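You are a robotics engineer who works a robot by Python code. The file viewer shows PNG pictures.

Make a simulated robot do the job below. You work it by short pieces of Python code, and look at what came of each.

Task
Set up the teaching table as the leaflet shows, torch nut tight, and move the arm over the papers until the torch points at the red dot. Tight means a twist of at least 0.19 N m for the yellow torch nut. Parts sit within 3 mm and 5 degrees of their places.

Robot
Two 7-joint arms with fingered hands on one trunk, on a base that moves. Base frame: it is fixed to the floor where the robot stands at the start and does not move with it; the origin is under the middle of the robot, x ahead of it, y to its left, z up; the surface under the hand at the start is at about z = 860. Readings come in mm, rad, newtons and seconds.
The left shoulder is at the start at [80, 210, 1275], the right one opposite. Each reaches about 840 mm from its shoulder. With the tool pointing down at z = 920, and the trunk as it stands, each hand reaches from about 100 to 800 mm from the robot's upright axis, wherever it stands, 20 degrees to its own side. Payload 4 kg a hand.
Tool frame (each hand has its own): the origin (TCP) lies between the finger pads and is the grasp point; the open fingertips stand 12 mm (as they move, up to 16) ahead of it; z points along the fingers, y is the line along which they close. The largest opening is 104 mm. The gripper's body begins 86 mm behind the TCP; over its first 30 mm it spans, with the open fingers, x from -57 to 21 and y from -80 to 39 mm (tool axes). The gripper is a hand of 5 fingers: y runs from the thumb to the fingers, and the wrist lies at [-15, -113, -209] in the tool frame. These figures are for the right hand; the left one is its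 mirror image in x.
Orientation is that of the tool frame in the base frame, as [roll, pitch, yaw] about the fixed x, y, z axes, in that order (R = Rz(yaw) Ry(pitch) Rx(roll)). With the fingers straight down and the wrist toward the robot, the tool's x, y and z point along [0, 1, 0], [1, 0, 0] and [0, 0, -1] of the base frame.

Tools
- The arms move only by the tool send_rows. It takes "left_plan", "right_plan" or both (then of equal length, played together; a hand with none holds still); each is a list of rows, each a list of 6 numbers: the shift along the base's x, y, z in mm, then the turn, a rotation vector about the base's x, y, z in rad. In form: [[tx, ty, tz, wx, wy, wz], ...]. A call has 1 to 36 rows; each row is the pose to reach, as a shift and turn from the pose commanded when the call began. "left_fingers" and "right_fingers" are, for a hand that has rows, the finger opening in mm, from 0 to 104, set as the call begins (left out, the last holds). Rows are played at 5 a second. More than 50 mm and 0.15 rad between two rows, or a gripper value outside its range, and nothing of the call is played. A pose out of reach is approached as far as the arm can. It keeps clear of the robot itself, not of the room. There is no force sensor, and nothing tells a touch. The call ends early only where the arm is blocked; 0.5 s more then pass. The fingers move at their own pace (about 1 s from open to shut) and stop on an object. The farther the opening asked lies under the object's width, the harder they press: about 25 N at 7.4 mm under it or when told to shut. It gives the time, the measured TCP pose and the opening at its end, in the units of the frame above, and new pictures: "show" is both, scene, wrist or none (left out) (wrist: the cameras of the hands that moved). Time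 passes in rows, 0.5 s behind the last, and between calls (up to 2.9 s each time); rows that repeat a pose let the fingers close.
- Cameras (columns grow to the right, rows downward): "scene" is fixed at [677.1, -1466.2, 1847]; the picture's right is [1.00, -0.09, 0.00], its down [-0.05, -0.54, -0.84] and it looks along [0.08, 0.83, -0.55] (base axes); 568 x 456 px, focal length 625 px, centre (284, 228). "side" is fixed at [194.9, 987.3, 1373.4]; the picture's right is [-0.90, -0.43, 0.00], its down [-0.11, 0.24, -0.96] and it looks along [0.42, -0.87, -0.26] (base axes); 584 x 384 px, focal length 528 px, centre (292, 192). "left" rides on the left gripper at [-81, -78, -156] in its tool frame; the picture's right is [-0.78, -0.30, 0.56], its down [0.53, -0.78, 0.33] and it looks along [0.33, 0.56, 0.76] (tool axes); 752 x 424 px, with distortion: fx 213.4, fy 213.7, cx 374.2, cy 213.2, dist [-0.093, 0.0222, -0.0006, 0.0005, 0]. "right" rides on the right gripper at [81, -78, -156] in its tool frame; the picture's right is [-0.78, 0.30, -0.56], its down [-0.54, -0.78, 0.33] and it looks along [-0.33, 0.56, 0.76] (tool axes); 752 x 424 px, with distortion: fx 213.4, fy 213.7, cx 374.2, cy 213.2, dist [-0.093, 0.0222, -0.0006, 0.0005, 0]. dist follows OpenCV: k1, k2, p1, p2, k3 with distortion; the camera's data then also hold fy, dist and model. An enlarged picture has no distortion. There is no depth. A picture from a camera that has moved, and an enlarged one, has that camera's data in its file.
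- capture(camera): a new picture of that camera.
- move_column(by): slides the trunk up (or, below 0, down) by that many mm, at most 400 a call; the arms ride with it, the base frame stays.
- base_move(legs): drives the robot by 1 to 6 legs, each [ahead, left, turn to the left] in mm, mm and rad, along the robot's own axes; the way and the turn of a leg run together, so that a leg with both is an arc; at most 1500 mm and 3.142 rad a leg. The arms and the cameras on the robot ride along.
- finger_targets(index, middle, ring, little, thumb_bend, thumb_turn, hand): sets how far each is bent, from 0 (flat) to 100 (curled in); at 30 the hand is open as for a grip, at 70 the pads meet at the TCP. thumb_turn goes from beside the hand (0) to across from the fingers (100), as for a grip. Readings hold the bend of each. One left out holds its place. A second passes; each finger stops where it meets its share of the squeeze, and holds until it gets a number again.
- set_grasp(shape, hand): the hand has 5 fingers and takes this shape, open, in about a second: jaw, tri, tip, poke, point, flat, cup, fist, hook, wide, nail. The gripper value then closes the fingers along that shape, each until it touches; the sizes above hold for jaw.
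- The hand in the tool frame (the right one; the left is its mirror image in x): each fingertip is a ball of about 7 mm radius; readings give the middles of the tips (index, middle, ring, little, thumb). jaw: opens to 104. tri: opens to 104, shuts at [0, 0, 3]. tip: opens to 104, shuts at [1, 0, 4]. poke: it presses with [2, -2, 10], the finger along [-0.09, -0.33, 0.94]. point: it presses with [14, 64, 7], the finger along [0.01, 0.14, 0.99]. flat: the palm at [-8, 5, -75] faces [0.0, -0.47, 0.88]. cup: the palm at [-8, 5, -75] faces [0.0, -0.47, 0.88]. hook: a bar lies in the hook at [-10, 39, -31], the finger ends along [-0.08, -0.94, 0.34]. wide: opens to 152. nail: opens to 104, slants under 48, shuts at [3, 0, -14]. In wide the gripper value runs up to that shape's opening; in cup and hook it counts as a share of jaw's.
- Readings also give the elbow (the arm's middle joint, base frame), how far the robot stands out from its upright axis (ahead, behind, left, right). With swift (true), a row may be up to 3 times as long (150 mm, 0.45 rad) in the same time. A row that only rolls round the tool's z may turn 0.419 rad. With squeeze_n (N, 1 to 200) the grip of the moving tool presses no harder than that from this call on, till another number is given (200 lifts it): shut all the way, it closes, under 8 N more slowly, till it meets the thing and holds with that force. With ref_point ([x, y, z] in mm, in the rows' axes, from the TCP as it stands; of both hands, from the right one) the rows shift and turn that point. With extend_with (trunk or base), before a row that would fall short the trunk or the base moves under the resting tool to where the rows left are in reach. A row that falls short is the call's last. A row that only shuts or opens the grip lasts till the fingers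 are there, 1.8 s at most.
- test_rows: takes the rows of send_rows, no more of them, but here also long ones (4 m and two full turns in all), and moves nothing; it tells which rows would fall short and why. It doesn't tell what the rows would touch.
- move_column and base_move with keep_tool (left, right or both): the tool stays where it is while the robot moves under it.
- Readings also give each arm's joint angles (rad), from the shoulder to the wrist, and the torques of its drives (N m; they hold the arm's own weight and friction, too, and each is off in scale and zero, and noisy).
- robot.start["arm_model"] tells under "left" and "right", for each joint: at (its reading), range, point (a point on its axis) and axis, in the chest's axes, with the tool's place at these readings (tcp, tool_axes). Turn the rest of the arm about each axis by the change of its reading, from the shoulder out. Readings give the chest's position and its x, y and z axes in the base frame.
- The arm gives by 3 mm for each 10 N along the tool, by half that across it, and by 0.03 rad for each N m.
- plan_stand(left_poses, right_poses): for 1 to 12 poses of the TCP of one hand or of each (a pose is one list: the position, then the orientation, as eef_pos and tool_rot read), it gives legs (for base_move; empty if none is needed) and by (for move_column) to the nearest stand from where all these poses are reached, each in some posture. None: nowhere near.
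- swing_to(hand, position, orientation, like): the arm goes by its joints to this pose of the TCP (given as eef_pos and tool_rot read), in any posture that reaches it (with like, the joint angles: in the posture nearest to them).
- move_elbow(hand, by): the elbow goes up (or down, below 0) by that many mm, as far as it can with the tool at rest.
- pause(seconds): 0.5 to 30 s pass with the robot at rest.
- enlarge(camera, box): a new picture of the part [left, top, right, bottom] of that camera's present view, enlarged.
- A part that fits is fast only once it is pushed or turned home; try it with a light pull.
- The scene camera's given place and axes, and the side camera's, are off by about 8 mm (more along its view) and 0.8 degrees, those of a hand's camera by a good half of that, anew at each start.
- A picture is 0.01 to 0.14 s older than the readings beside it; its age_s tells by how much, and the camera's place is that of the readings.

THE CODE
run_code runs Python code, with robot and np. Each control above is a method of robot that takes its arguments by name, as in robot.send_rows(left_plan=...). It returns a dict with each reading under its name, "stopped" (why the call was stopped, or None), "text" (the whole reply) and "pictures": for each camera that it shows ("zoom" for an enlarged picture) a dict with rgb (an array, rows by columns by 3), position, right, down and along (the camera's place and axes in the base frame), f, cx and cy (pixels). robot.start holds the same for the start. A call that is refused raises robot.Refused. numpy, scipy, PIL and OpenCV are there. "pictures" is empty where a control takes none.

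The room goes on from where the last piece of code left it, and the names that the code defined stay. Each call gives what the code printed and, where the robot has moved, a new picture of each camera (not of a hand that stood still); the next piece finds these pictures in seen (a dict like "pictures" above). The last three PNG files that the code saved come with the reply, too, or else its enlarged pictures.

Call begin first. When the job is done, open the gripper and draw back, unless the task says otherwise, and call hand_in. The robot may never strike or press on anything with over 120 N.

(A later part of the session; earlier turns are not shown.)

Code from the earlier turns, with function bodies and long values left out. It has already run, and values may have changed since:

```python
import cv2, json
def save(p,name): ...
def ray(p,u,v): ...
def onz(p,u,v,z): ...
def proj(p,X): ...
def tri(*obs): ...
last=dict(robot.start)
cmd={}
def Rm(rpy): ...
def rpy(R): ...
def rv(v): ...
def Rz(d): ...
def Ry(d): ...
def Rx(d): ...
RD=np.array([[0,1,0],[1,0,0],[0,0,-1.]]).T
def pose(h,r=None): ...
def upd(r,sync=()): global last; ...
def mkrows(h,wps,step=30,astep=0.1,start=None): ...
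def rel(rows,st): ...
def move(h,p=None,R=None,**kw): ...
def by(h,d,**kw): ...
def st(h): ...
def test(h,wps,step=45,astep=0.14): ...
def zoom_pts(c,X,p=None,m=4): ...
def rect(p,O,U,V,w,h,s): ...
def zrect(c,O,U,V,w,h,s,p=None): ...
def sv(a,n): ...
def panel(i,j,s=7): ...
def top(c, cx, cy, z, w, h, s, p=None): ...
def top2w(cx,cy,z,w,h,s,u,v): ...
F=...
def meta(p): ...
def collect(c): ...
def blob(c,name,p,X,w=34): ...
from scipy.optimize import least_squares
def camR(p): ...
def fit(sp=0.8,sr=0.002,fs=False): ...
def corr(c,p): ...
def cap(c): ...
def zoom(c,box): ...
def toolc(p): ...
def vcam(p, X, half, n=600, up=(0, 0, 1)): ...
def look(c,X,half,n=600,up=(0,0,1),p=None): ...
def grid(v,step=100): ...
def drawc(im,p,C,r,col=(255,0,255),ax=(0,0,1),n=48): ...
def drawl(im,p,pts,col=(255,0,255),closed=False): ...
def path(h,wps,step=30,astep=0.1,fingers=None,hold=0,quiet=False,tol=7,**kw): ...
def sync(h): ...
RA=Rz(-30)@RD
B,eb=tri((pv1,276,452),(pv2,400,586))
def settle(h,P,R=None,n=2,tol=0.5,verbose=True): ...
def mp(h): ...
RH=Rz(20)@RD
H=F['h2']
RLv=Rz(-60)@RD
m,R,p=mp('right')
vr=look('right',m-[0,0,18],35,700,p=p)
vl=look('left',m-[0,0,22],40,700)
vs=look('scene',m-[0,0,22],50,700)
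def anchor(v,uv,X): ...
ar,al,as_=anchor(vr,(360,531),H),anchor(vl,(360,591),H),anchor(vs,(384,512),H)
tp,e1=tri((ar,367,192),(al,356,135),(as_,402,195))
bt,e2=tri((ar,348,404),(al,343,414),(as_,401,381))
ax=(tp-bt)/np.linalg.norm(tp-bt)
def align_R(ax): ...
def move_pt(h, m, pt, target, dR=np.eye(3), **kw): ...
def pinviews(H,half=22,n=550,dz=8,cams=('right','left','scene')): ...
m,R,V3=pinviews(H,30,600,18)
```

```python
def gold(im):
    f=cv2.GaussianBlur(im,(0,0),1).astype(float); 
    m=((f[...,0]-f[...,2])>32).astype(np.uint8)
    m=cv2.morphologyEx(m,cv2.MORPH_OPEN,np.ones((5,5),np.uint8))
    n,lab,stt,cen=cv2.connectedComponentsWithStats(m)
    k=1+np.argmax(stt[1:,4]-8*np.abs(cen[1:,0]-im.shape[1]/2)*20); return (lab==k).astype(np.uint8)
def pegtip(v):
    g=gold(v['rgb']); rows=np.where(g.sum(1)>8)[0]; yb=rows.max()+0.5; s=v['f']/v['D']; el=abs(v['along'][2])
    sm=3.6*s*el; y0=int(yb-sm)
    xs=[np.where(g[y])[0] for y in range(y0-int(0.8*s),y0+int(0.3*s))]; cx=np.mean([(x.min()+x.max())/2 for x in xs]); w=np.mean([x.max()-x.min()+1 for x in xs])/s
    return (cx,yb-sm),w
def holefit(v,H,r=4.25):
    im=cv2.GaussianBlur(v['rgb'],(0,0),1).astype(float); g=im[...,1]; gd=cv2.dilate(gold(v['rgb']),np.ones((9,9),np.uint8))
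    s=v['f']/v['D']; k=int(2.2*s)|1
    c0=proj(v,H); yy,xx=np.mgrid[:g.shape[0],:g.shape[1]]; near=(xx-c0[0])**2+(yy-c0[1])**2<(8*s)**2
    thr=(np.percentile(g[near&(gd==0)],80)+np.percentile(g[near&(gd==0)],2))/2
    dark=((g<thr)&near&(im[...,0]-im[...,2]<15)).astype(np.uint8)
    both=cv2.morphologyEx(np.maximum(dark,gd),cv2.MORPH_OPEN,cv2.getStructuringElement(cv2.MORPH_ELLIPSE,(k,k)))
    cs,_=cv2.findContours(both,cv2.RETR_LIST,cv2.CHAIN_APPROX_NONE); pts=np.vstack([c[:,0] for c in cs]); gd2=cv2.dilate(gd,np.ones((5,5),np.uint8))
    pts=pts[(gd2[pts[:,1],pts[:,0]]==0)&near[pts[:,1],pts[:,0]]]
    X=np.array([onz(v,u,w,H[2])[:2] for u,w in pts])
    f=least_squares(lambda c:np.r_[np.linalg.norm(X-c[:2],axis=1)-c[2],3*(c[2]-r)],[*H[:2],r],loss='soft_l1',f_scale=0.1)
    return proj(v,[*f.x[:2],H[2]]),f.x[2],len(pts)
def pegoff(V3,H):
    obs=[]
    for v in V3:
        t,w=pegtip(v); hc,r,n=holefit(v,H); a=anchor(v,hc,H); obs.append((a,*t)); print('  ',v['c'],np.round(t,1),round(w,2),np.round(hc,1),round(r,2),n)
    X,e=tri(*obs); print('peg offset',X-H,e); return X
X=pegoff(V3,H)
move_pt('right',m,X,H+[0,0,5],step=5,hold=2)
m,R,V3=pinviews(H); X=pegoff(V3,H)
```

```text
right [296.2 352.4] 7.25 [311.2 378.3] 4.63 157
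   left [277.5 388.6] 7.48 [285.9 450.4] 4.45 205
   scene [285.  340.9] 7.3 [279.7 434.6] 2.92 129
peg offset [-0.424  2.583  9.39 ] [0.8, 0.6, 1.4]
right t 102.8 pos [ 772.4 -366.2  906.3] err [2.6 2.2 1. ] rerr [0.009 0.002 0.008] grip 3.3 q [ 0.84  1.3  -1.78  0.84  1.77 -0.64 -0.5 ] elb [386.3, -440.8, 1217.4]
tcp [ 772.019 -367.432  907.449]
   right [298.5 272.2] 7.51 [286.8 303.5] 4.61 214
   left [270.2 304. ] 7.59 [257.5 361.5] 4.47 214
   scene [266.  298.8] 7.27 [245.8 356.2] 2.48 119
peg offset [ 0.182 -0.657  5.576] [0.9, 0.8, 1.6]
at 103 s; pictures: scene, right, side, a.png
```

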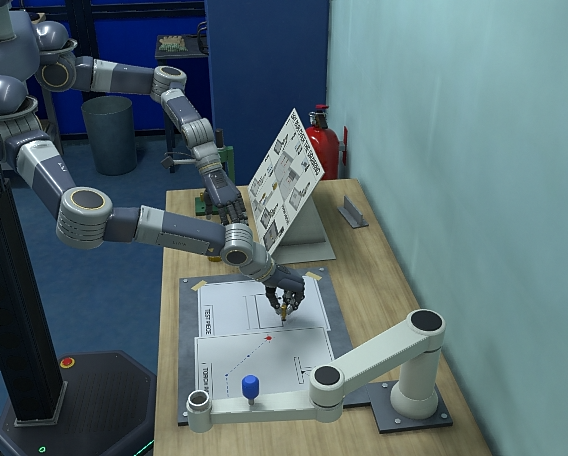

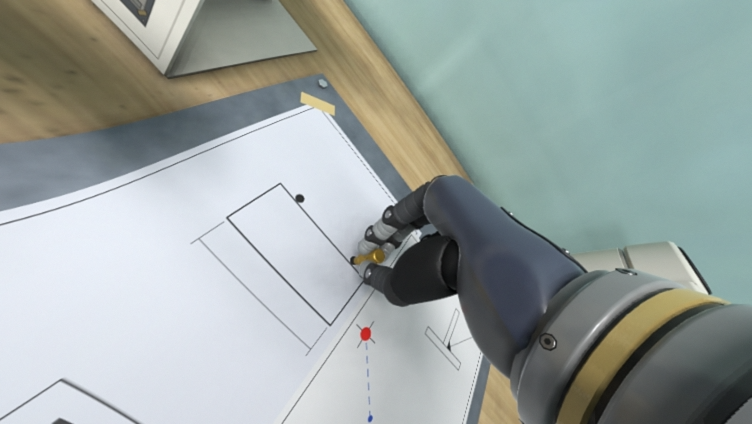

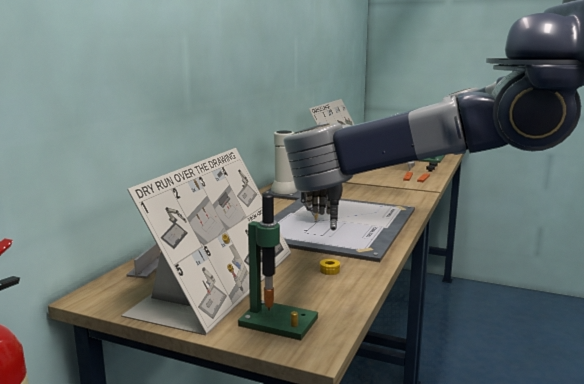

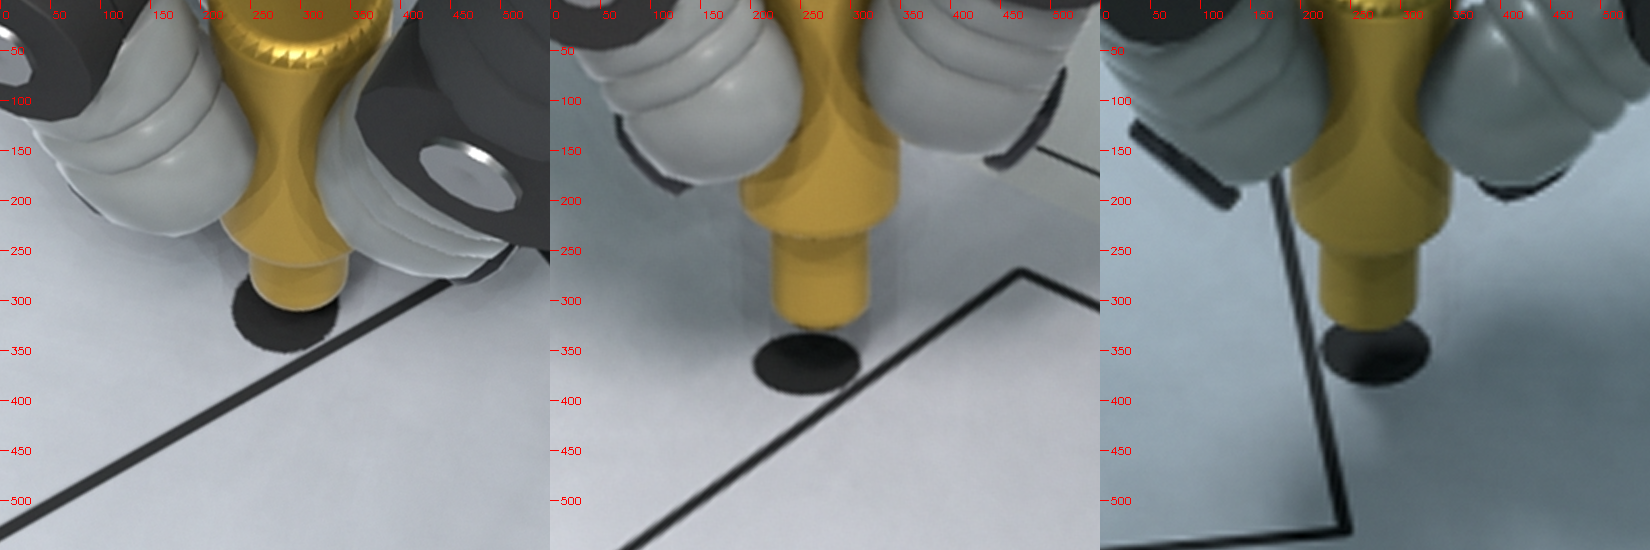

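```python
SCOFF={'h2':as_['position']-vs['position']}
def pegoff(V3,H,key):
    obs=[]
    for v in V3:
        t,w=pegtip(v)
        if v['c']=='scene': a=dict(v); a['position']=v['position']+SCOFF[key]; hc=proj(a,H); r=n=0
        else: hc,r,n=holefit(v,H); a=anchor(v,hc,H)
        obs.append((a,*t)); print('  ',v['c'],np.round(t,1),round(w,2),np.round(hc,1),round(r,2),n)
    X,e=tri(*obs); print('peg offset',X-H,e); return X
X=pegoff(V3,H,'h2')
move_pt('right',m,X,H+[0,0,2.5],step=5,hold=2)
m,R,V3=pinviews(H); X=pegoff(V3,H,'h2')
```

```text
right [298.5 272.2] 7.51 [286.8 303.5] 4.61 214
   left [270.2 304. ] 7.59 [257.5 361.5] 4.47 214
   scene [266.  298.8] 7.27 [275.5 348.4] 0 0
peg offset [-0.872 -0.531  5.79 ] [0.1, 0.0, 0.1]
right t 103.5 pos [ 771.4 -366.6  903.6] err [0.8 1.2 1.6] rerr [0.006 0.    0.01 ] grip 3.3 q [ 0.84  1.29 -1.78  0.83  1.77 -0.64 -0.5 ] elb [386.1, -438.7, 1215.3]
tcp [ 772.314 -366.488  903.41 ]
   right [278.5 301.5] 7.36 [273.  304.5] 5.7 247
   left [266.7 335. ] 7.5 [258.9 348.3] 6.1 230
   scene [272.7 330.8] 7.08 [275.5 348.4] 0 0
peg offset [-0.59  -0.025  1.657] [0.3, 0.2, 0.4]
at 104 s; pictures: scene, right, side, a.png
```

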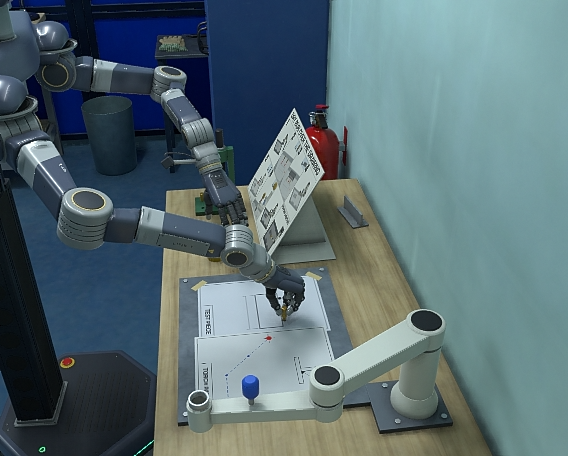

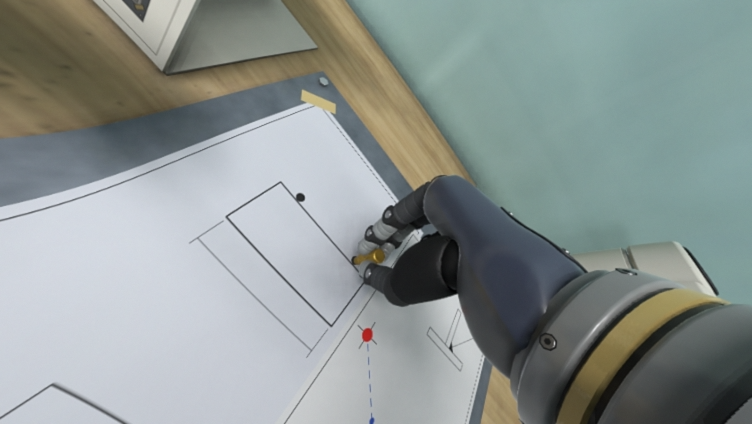

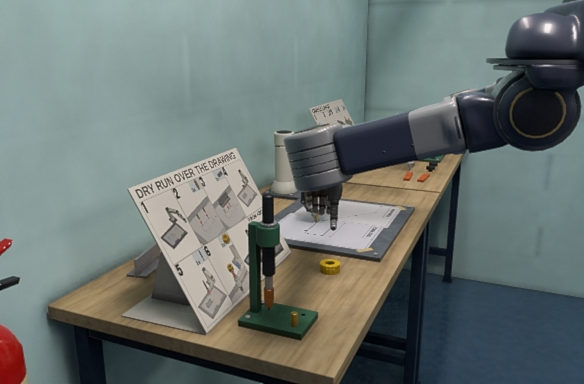

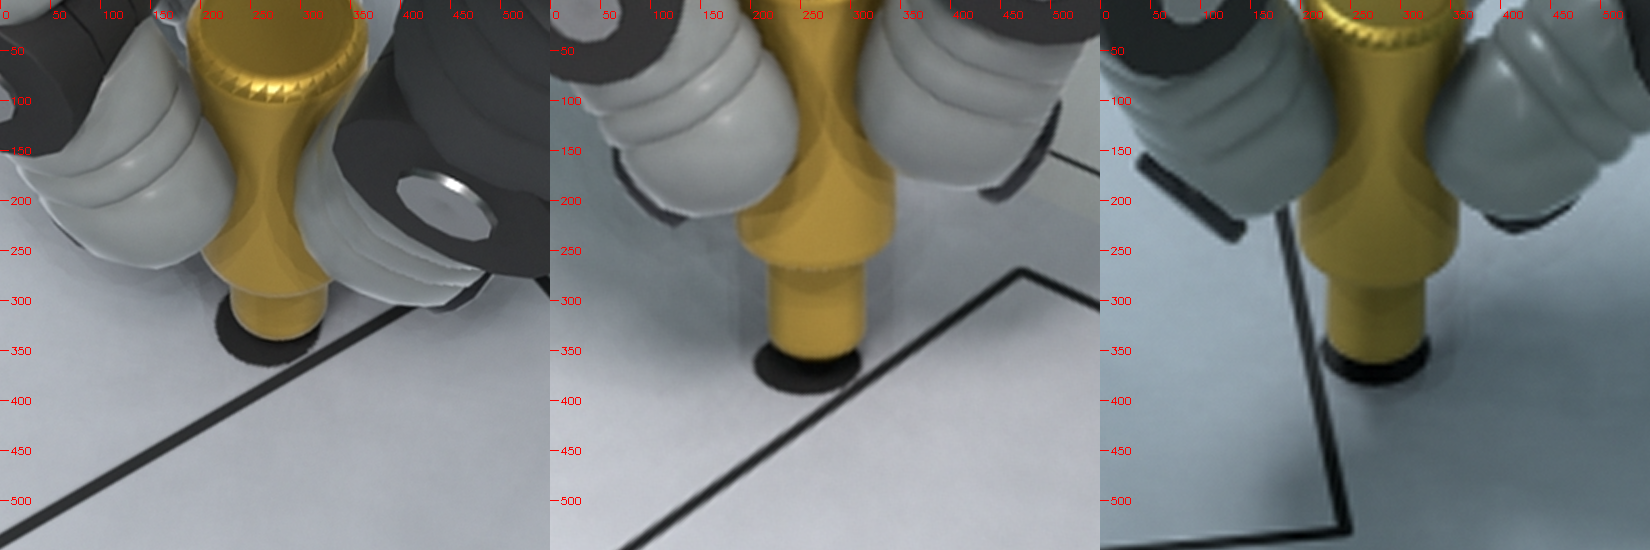

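```python
by('right',[0,1.1,-0.7],hold=2)
m,R,V3=pinviews(H)
```

```text
right t 104.2 pos [ 772.1 -366.1  903.2] err [1.5 0.6 1.9] rerr [0.007 0.001 0.009] grip 4.3 q [ 0.84  1.29 -1.78  0.83  1.76 -0.64 -0.5 ] elb [387.0, -439.5, 1215.9]
tcp [ 772.4   -366.028  903.845]
at 104 s; pictures: scene, side, a.png
```

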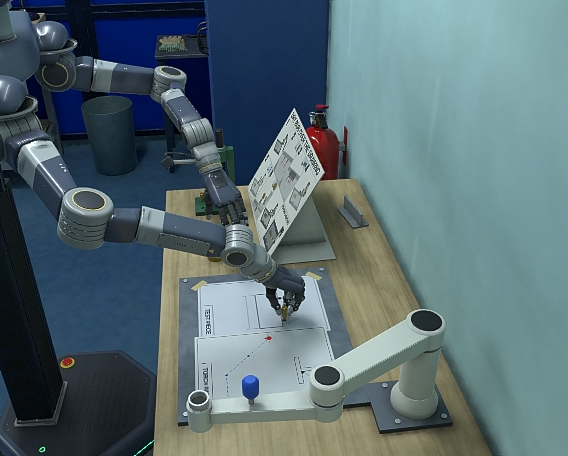

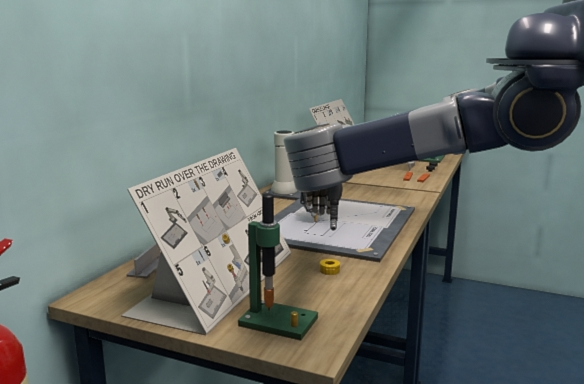

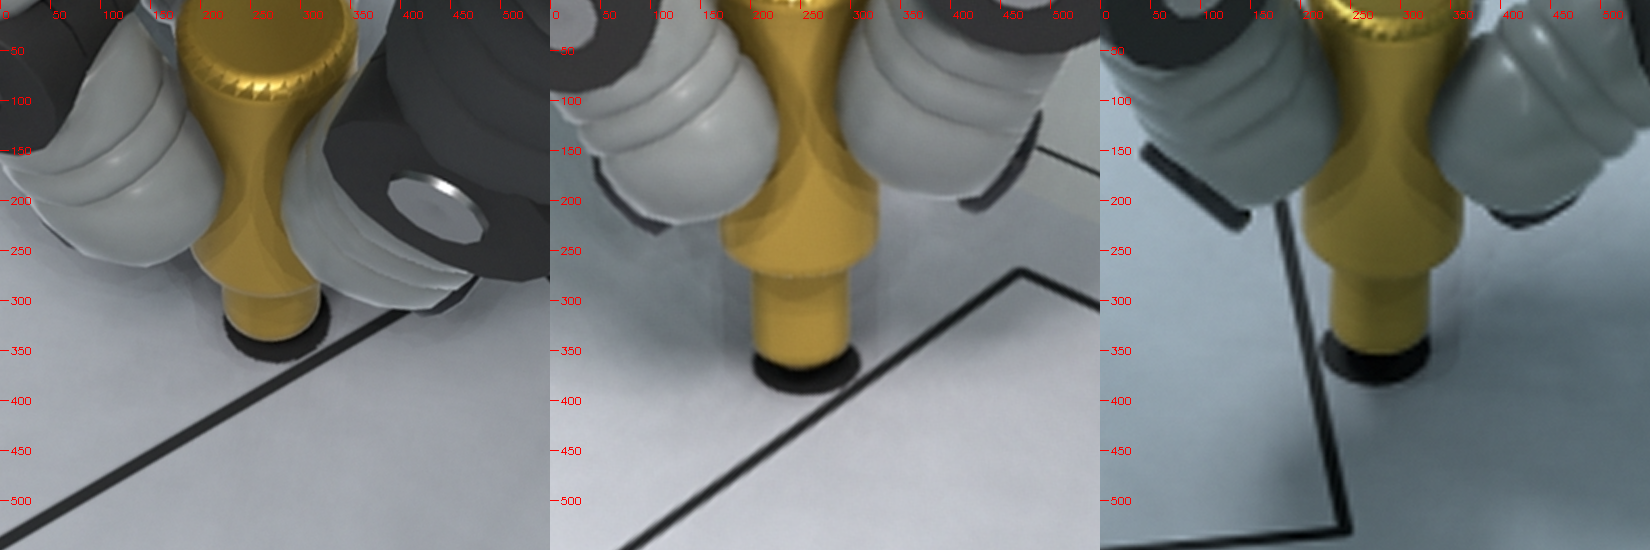

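```python
by('right',[-0.2,-0.3,-5.5],step=1.5,hold=2)
m,R,V3=pinviews(H); print(last['right_fingertips'])
```

```text
right t 105.7 pos [ 772.3 -366.2  895.7] err [ 1.9  0.8 -0.1] rerr [ 0.005 -0.     0.009] grip 4.6 q [ 0.84  1.28 -1.78  0.82  1.76 -0.63 -0.51] elb [386.4, -438.1, 1211.4]
tcp [ 771.926 -366.745  896.1  ]
[[8.7, 4.3, 3.9], [-9.8, 6.3, 3.9], [-24.8, -4.7, -65.5], [-36.3, -6.2, -69.5], [-0.8, -12.4, 2.3]]
at 106 s; pictures: scene, right, side, a.png
```

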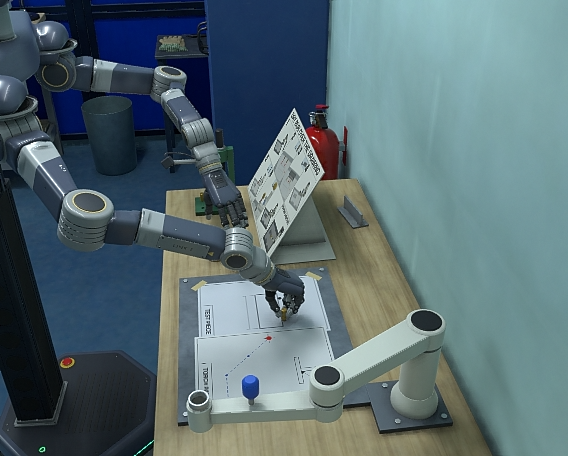

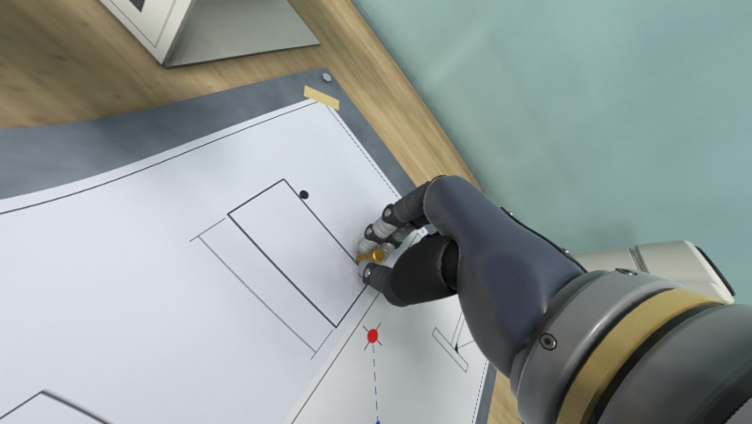

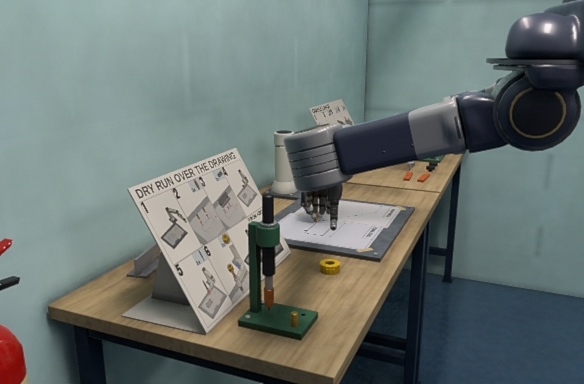

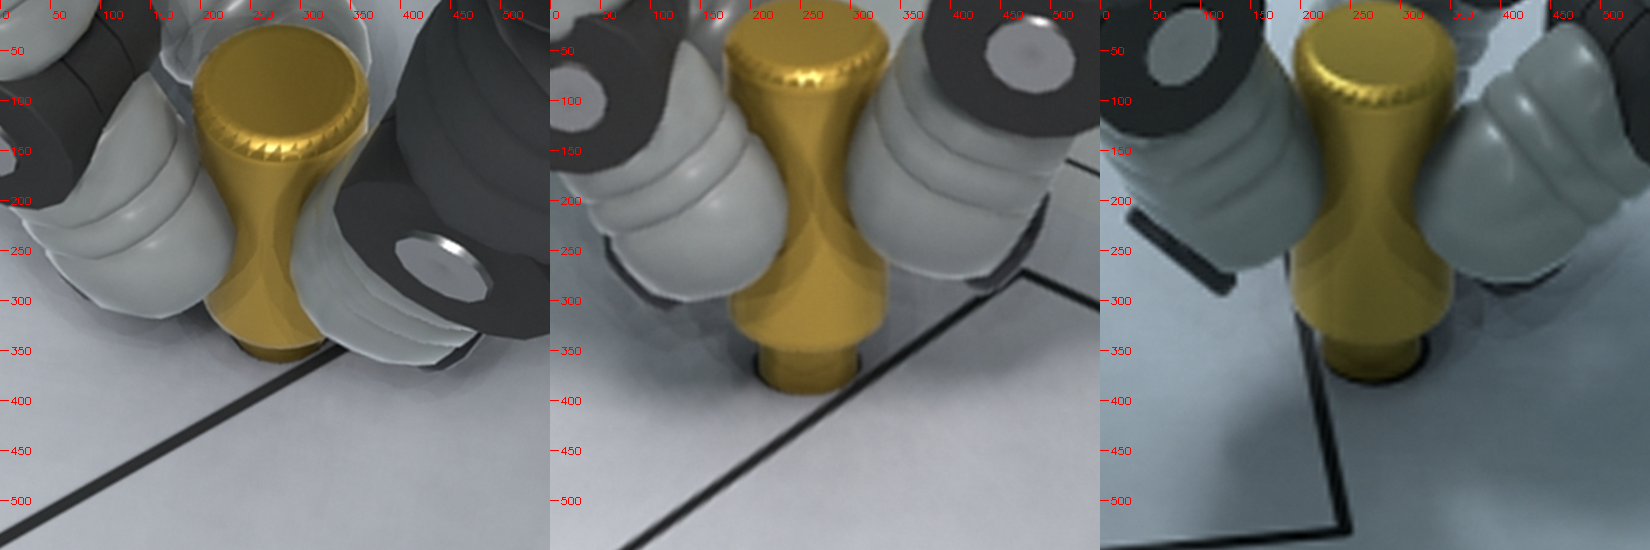

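```python
by('right',[0.1,0,-6.5],step=1.5,hold=2)
m,R,V3=pinviews(H); print(last['right_fingertips'])
```

```text
right t 107.2 pos [ 771.1 -365.3  890.5] err [0.6 1.7 1.2] rerr [ 0.005 -0.     0.009] grip 2.6 q [ 0.83  1.26 -1.77  0.81  1.76 -0.63 -0.52] elb [387.5, -434.2, 1207.6]
tcp [ 771.471 -365.32   891.625]
[[9.1, 4.2, 3.8], [-9.8, 6.3, 3.9], [-24.8, -4.7, -65.5], [-36.3, -6.2, -69.5], [-0.1, -12.4, 2.7]]
at 107 s; pictures: scene, right, side, a.png
```

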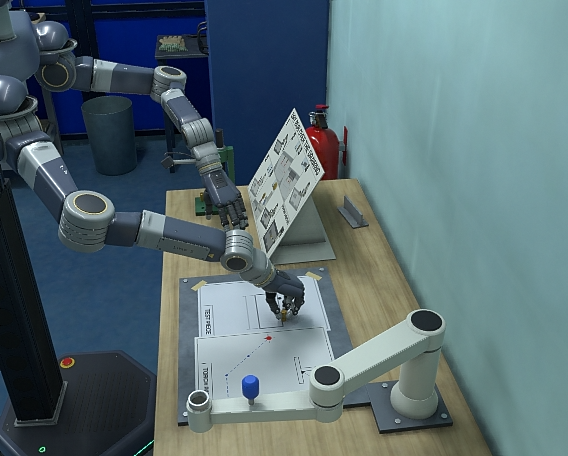

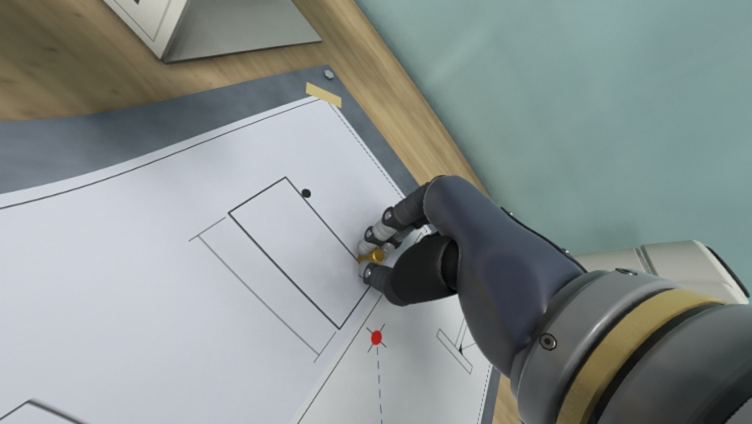

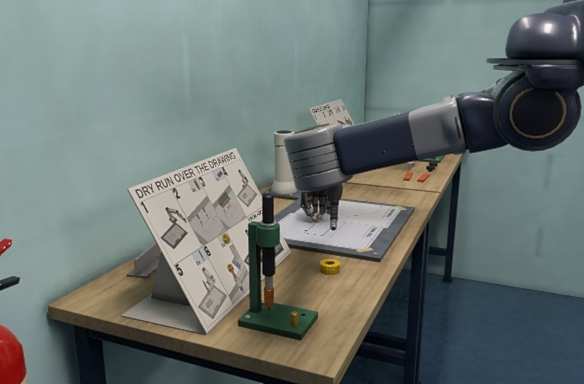

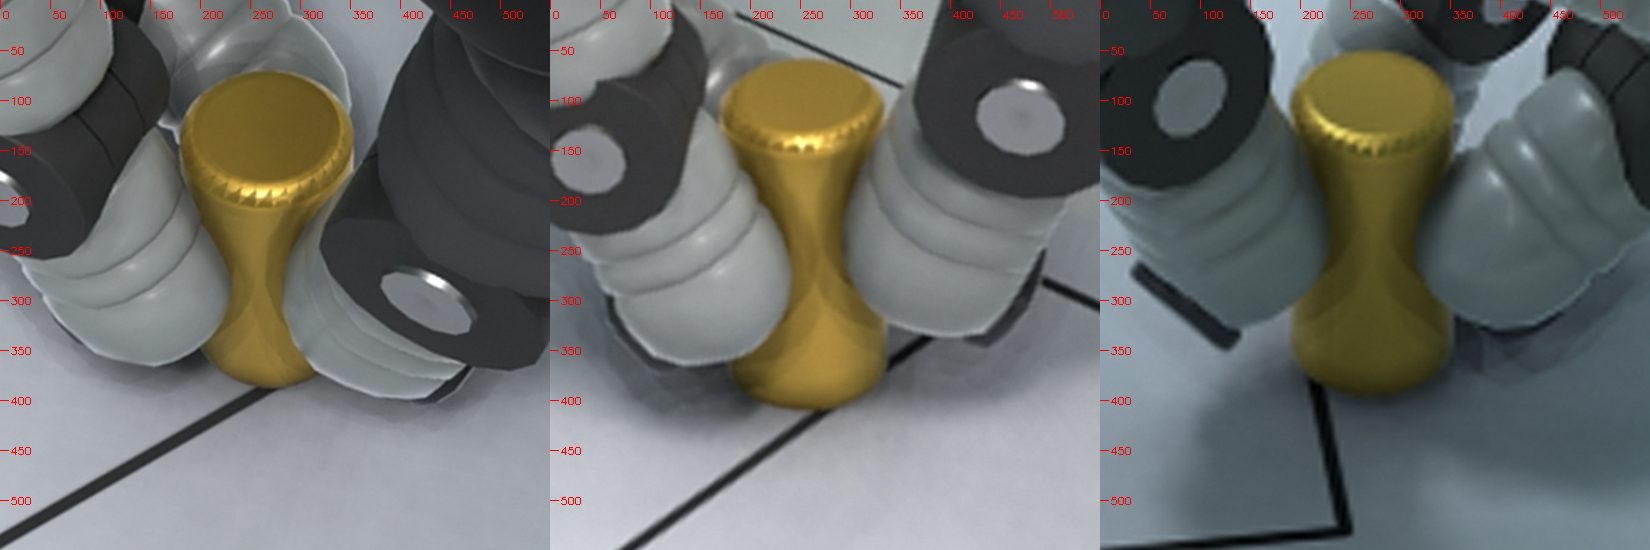

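```python
by('right',[0,0,-1.5],hold=1)
by('right',[0,0,0],fingers=34,hold=3)
by('right',[0,0,50],step=12,hold=1)
m,R,V3=pinviews(H,30,550,12)
path('left',[([520,0,1180],Rz(-35)@RD),([480,250,1250],RD),([480,400,1250],RD)])
RB=Rz(80)@RD
test('right',[([680,-250,1000],Rz(20)@RD),([540,-50,1000],Rz(60)@RD),([520,190,980],RB),([569,199,925],RB),([569,199,892],RB)])
```

```text
right t 108.0 pos [ 770.9 -365.4  890.2] err [0.4 1.6 2.4] rerr [ 0.006 -0.002  0.008] grip 3.4 q [ 0.83  1.26 -1.77  0.81  1.76 -0.62 -0.52] elb [384.3, -436.4, 1204.4]
right t 110.0 pos [ 770.4 -365.1  889.2] err [-0.1  1.9  1.4] rerr [0.009 0.    0.007] grip 34.4 q [ 0.83  1.26 -1.77  0.8   1.76 -0.62 -0.52] elb [389.5, -433.0, 1207.8]
right t 111.4 pos [ 771.8 -364.9  939.3] err [1.3 2.1 1.5] rerr [ 0.005 -0.     0.006] grip 34.4 q [ 0.87  1.38 -1.79  0.91  1.77 -0.68 -0.43] elb [381.3, -448.6, 1238.1]
tcp [ 772.122 -365.668  939.819]
left t 116.4 pos [ 479.3  399.1 1250.6] err [-0.7 -0.9  0.6] rerr [-0.003 -0.002 -0.006] grip 103.7 q [ 1.66  1.45 -0.75  1.95  1.6  -1.75  0.24] elb [170.5, 502.7, 1246.9]
every row is in reach
right fingertips at the last pose, as now bent (base frame): [[564.0, 226.0, 889.0], [581.0, 223.0, 889.0], [593.0, 189.0, 948.0], [603.0, 186.0, 955.0], [565.0, 176.0, 890.0]]
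at 116 s; pictures: scene, right, left, side, a.png
```

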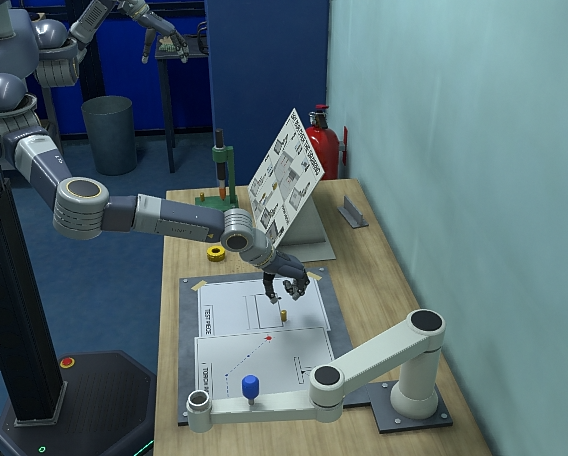

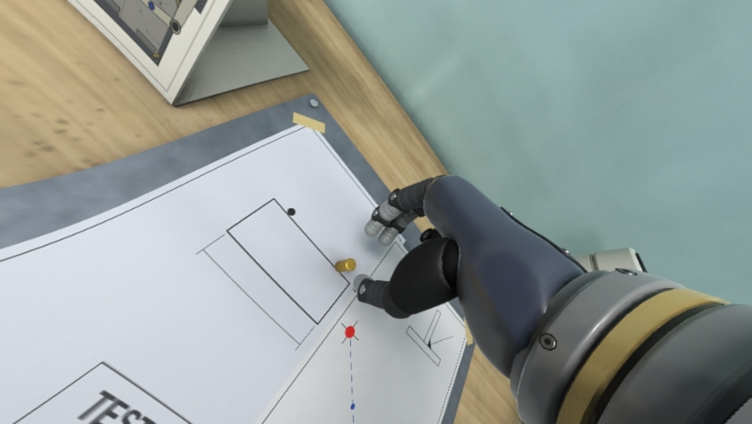

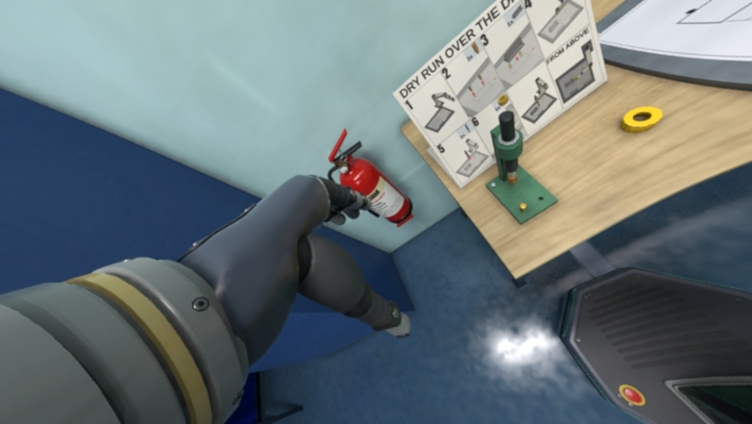

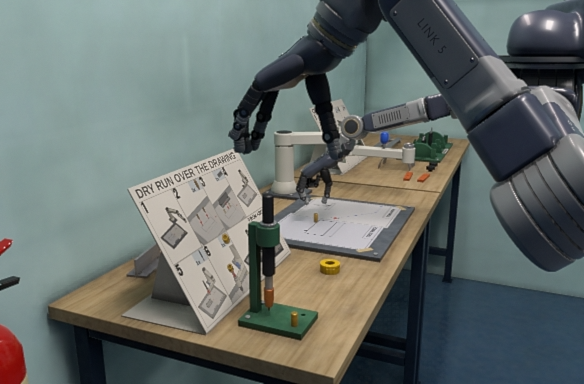

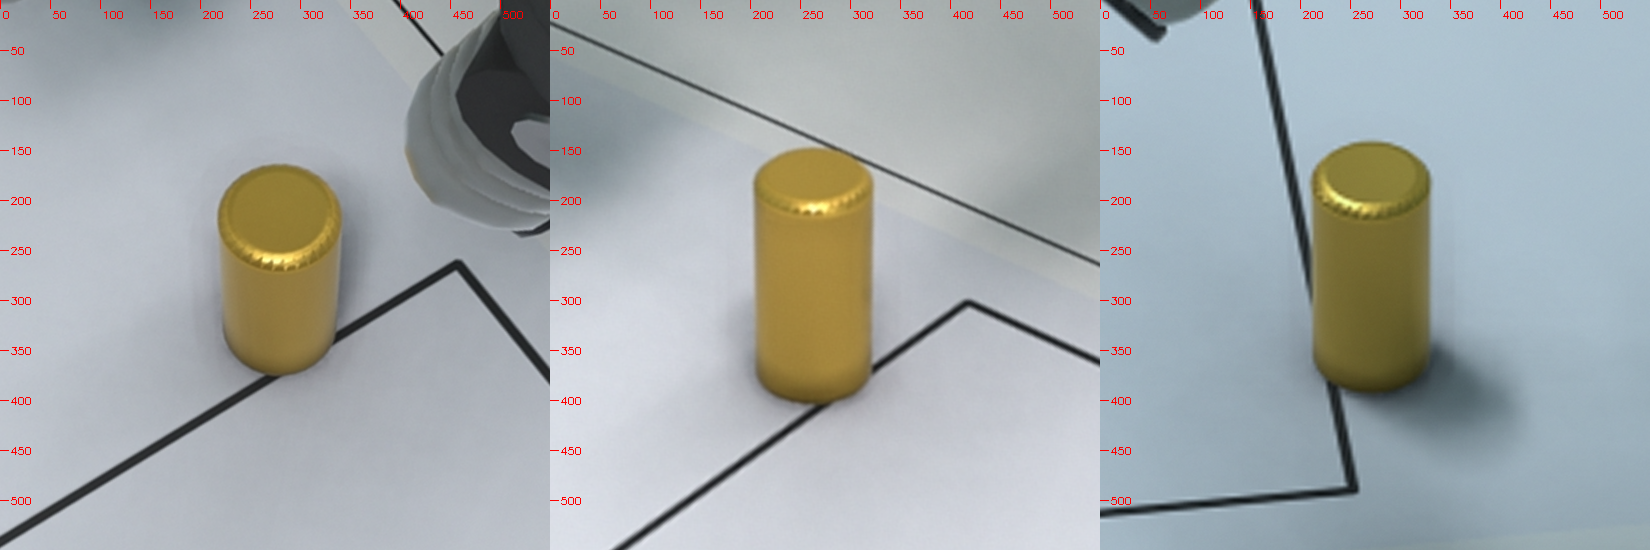

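```python
path('right',[([680,-250,1000],Rz(10)@RD),([560,-100,1000],Rz(-20)@RD)])
r=upd(robot.base_move(legs=[[0,80,0]]),('left','right')); print(last['robot x, y, heading'])
sync('left');sync('right')
RB=Rz(-60)@RD
TB=B-RB@[0.3,0.3,0]
W=[([510,120,960],Rz(-45)@RD),([520,195,930],RB),([TB[0],TB[1],916],RB)]
test('right',W+[([TB[0],TB[1],892],RB)])
path('right',W[:2],hold=1,fingers=30)
```

```text
right t 120.1 pos [ 561.7  -97.9 1000.3] err [1.7 2.1 0.3] rerr [ 0.003 -0.003  0.001] grip 34.4 q [ 0.49  1.48 -1.87  2.01  0.74 -1.58  1.97] elb [462.6, -365.6, 1274.5]
[130.3, 81.2, -0.007]
every row is in reach
right fingertips at the last pose, as now bent (base frame): [[587.0, 183.0, 887.0], [573.0, 175.0, 887.0], [542.0, 193.0, 946.0], [532.0, 188.0, 953.0], [555.0, 221.0, 888.0]]
right t 124.9 pos [520.3 195.  928.1] err [ 0.3  0.  -1.9] rerr [ 0.     0.001 -0.001] grip 30.1 q [-0.51  1.29 -1.72  1.02  1.08 -1.86  2.62] elb [469.5, -4.5, 1218.1]
at 125 s; pictures: scene, right, left, side
```

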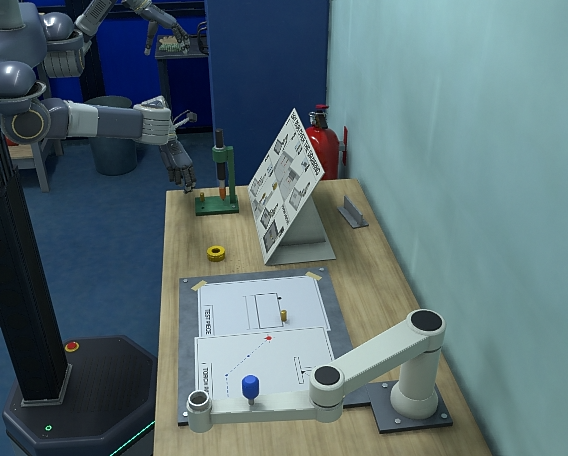

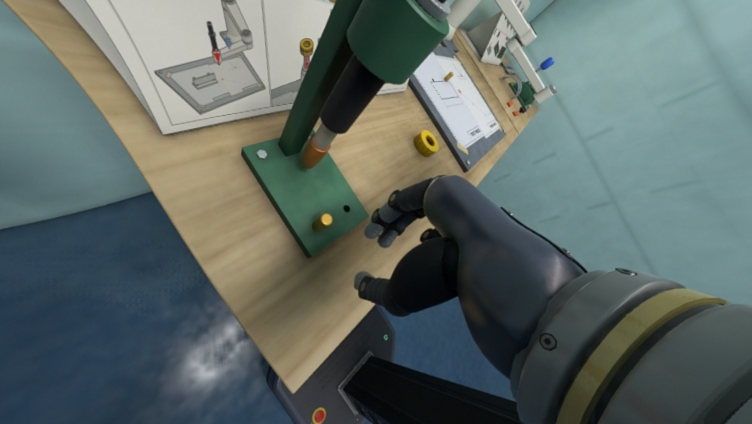

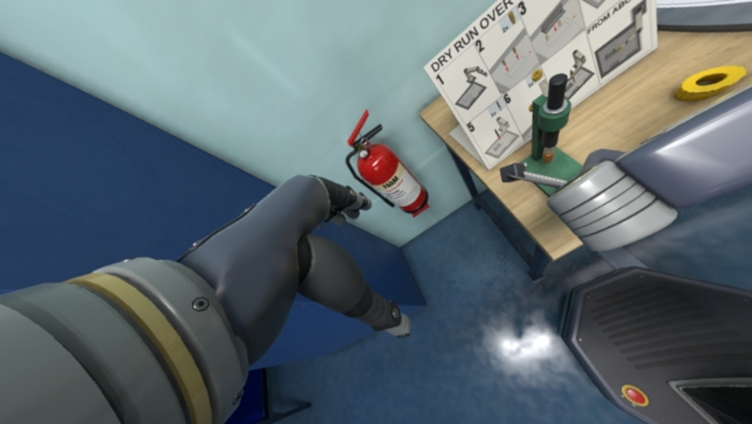

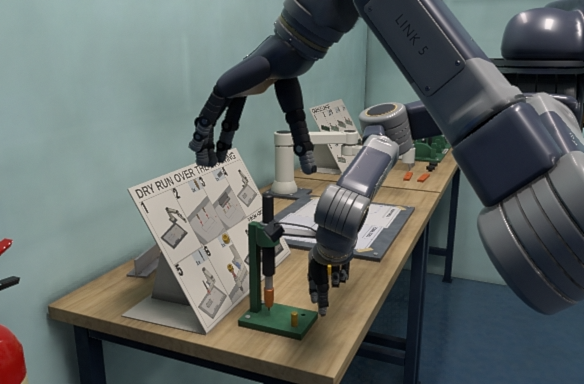

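```python
m,R,p=mp('right'); pv3=look('right',B,30,500,p=p); im=grid(pv3); drawc(im,pv3,B-[0,0,1],6.5); drawc(im,pv3,[B[0],B[1],874.5],6.5,(0,255,255))
move('right',[TB[0],TB[1],917],RB,step=15,hold=1)
m,R,p=mp('right'); print('pin in tool',R.T@(B-m)); pv4=look('right',B,30,500,p=p); im2=grid(pv4); drawc(im2,pv4,B-[0,0,1],6.5); drawc(im2,pv4,[B[0],B[1],874.5],6.5,(0,255,255))
sv(np.hstack([im,im2]),'a.png')
sv(np.hstack([look('side',[600,190,960],120,600)['rgb'],look('scene',[600,190,960],120,600)['rgb']]),'b.png')
```

```text
right t 126.2 pos [566.7 198.6 916.2] err [-2.1 -1.  -0.8] rerr [-0.001  0.004  0.003] grip 30.1 q [-0.54  1.29 -1.74  0.82  1.08 -1.77  2.47] elb [467.7, 0.1, 1216.9]
pin in tool [ 2.925 -0.911 15.797]
at 126 s; pictures: scene, right, side, a.png, b.png
```

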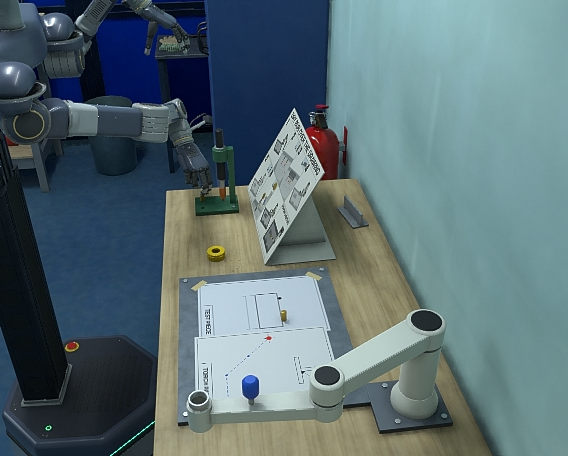

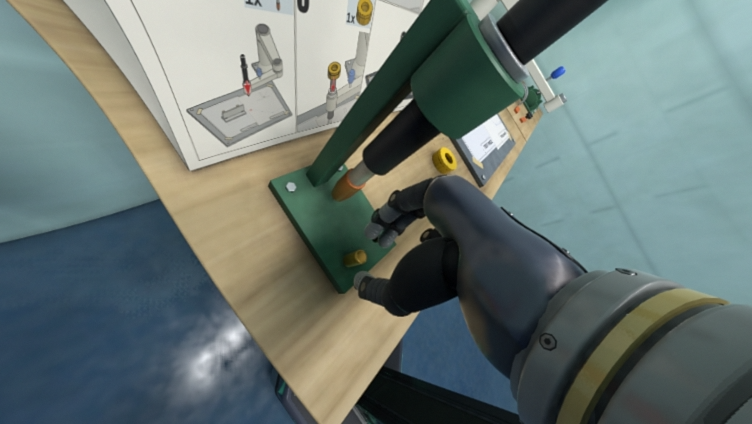

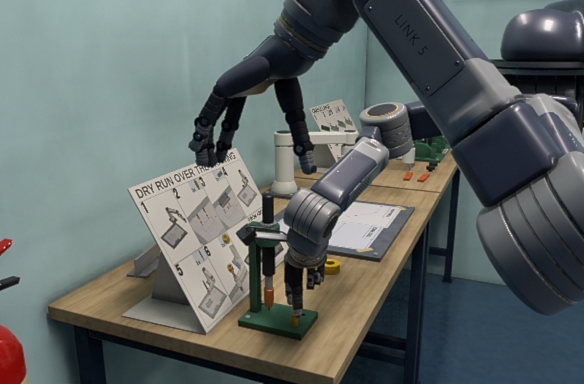

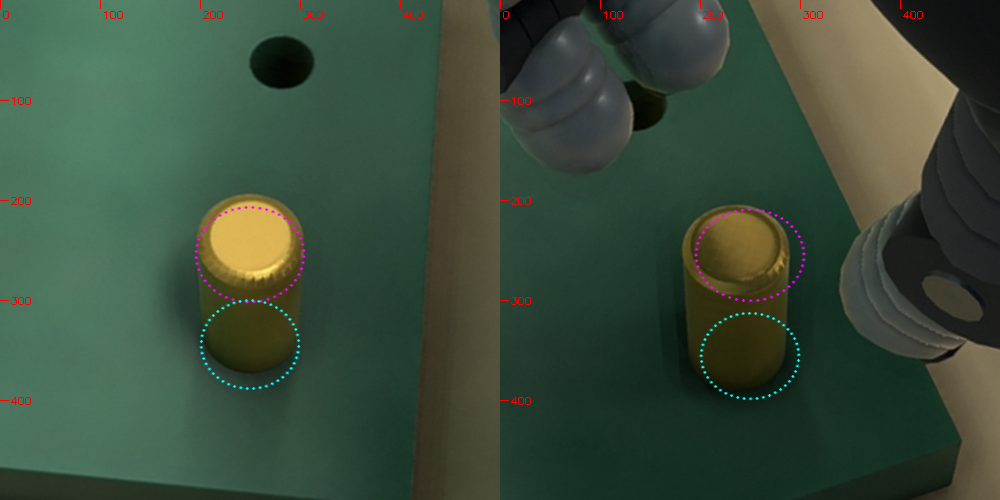

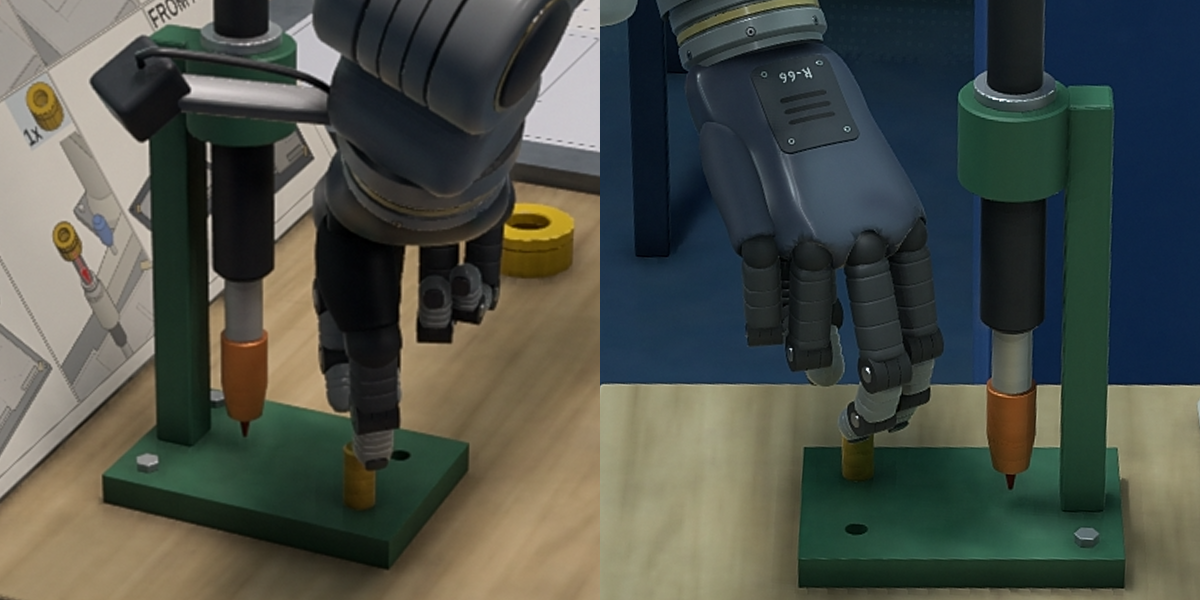

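```python
b1=onz(pv3,250,237,900.8); b2=onz(pv4,238,244,900.8); print(b1,b2)
B2=(b1+2*b2)/3
TB=B2-RB@[0.3,0.3,0]
move('right',cmd['right'][0]+np.r_[(TB-m)[:2]*0.8,0],step=10,quiet=True)
move('right',np.r_[cmd['right'][0][:2],893],step=10,hold=1)
m,R,p=mp('right'); print('pin in tool',R.T@(B2-m)); v=look('right',B2,30,500,p=p); im=grid(v); drawc(im,v,B2-[0,0,1],6.5); sv(im,'a.png')
```

```text
[569.42 197.93 900.8 ] [570.349 198.484 900.8  ]
right t 127.8 pos [568.8 200.8 891.7] err [-2.   0.3 -1.3] rerr [0.001 0.004 0.001] grip 30.1 q [-0.57  1.25 -1.74  0.74  1.05 -1.72  2.45] elb [458.3, 8.5, 1203.3]
pin in tool [ 0.422  2.053 -8.578]
at 128 s; pictures: scene, right, side, a.png
```

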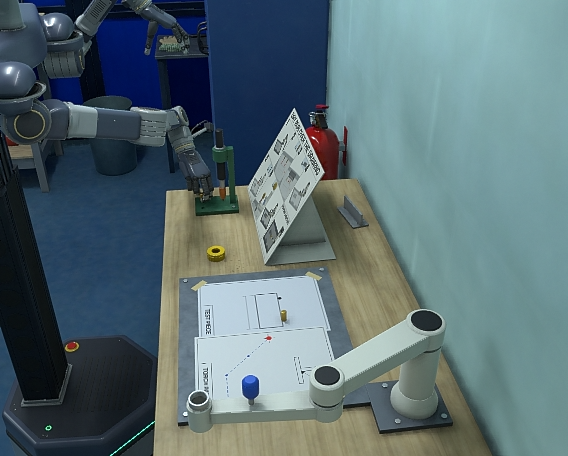

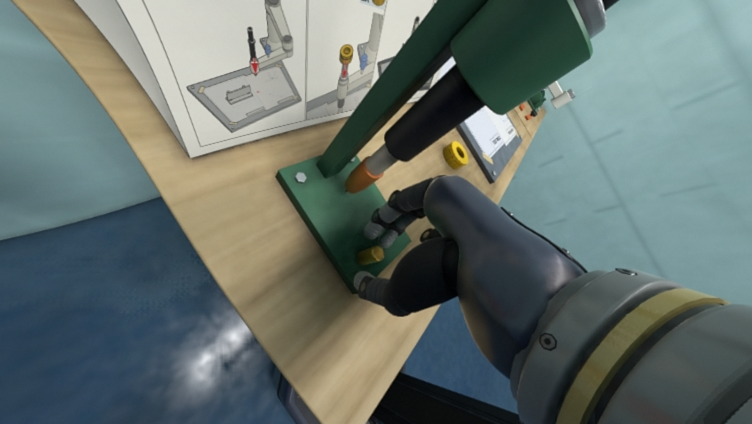

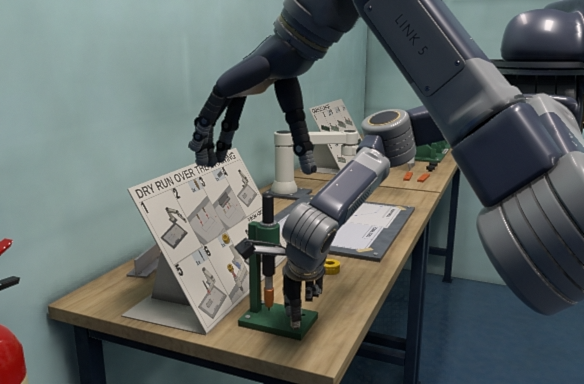

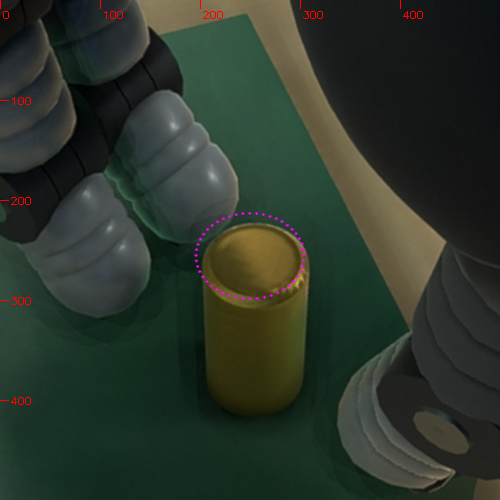

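```python
B3=onz(v,256,259,900.8); d=R.T@(B3-m); print(d)
by('right',R@[d[0]-0.2,d[1]+0.5,0]+[0,0,1.0],hold=1)
by('right',[0,0,0],fingers=0,hold=5,squeeze_n=10); print(last['right_fingertips'])
by('right',[0,0,16],step=4)
by('right',[-30,0,12],step=10,hold=1); print(last['right_fingertips'])
m,R,p=mp('right')
sv(np.hstack([look('right',m-[0,0,8],35,500,p=p)['rgb'],look('side',m,50,500)['rgb'],look('scene',m,50,500)['rgb']]),'b.png')
```

```text
[ 0.942  0.506 -8.582]
right t 128.3 pos [571.3 200.4 892. ] err [-0.6  0.4 -2. ] rerr [-0.     0.002  0.   ] grip 30.1 q [-0.57  1.25 -1.74  0.74  1.05 -1.72  2.45] elb [458.3, 8.5, 1203.3]
right t 130.8 pos [571.3 200.2 891.8] err [-0.6  0.2 -2.2] rerr [-0.     0.002  0.   ] grip 4.9 q [-0.57  1.25 -1.74  0.74  1.05 -1.72  2.45] elb [458.3, 8.5, 1203.3]
[[7.8, 6.6, 4.0], [-8.4, 9.6, 4.5], [-25.5, -6.5, -62.9], [-36.1, -8.4, -67.4], [0.5, -12.5, 2.9]]
right t 132.0 pos [570.  199.5 908.6] err [-1.9 -0.5 -1.4] rerr [0.    0.001 0.   ] grip 5.6 q [-0.55  1.28 -1.73  0.78  1.05 -1.75  2.45] elb [466.3, 3.8, 1212.7]
right t 133.2 pos [539.7 200.  920.6] err [-2.2 -0.  -1.4] rerr [0.    0.001 0.   ] grip 6.3 q [-0.53  1.28 -1.73  0.92  1.07 -1.82  2.55] elb [467.6, 1.2, 1216.6]
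[[9.3, 4.8, 3.2], [-9.0, 8.9, 2.9], [-24.8, -4.6, -65.3], [-36.9, -5.9, -70.2], [0.5, -12.5, 2.9]]
at 133 s; pictures: scene, right, side, b.png
```

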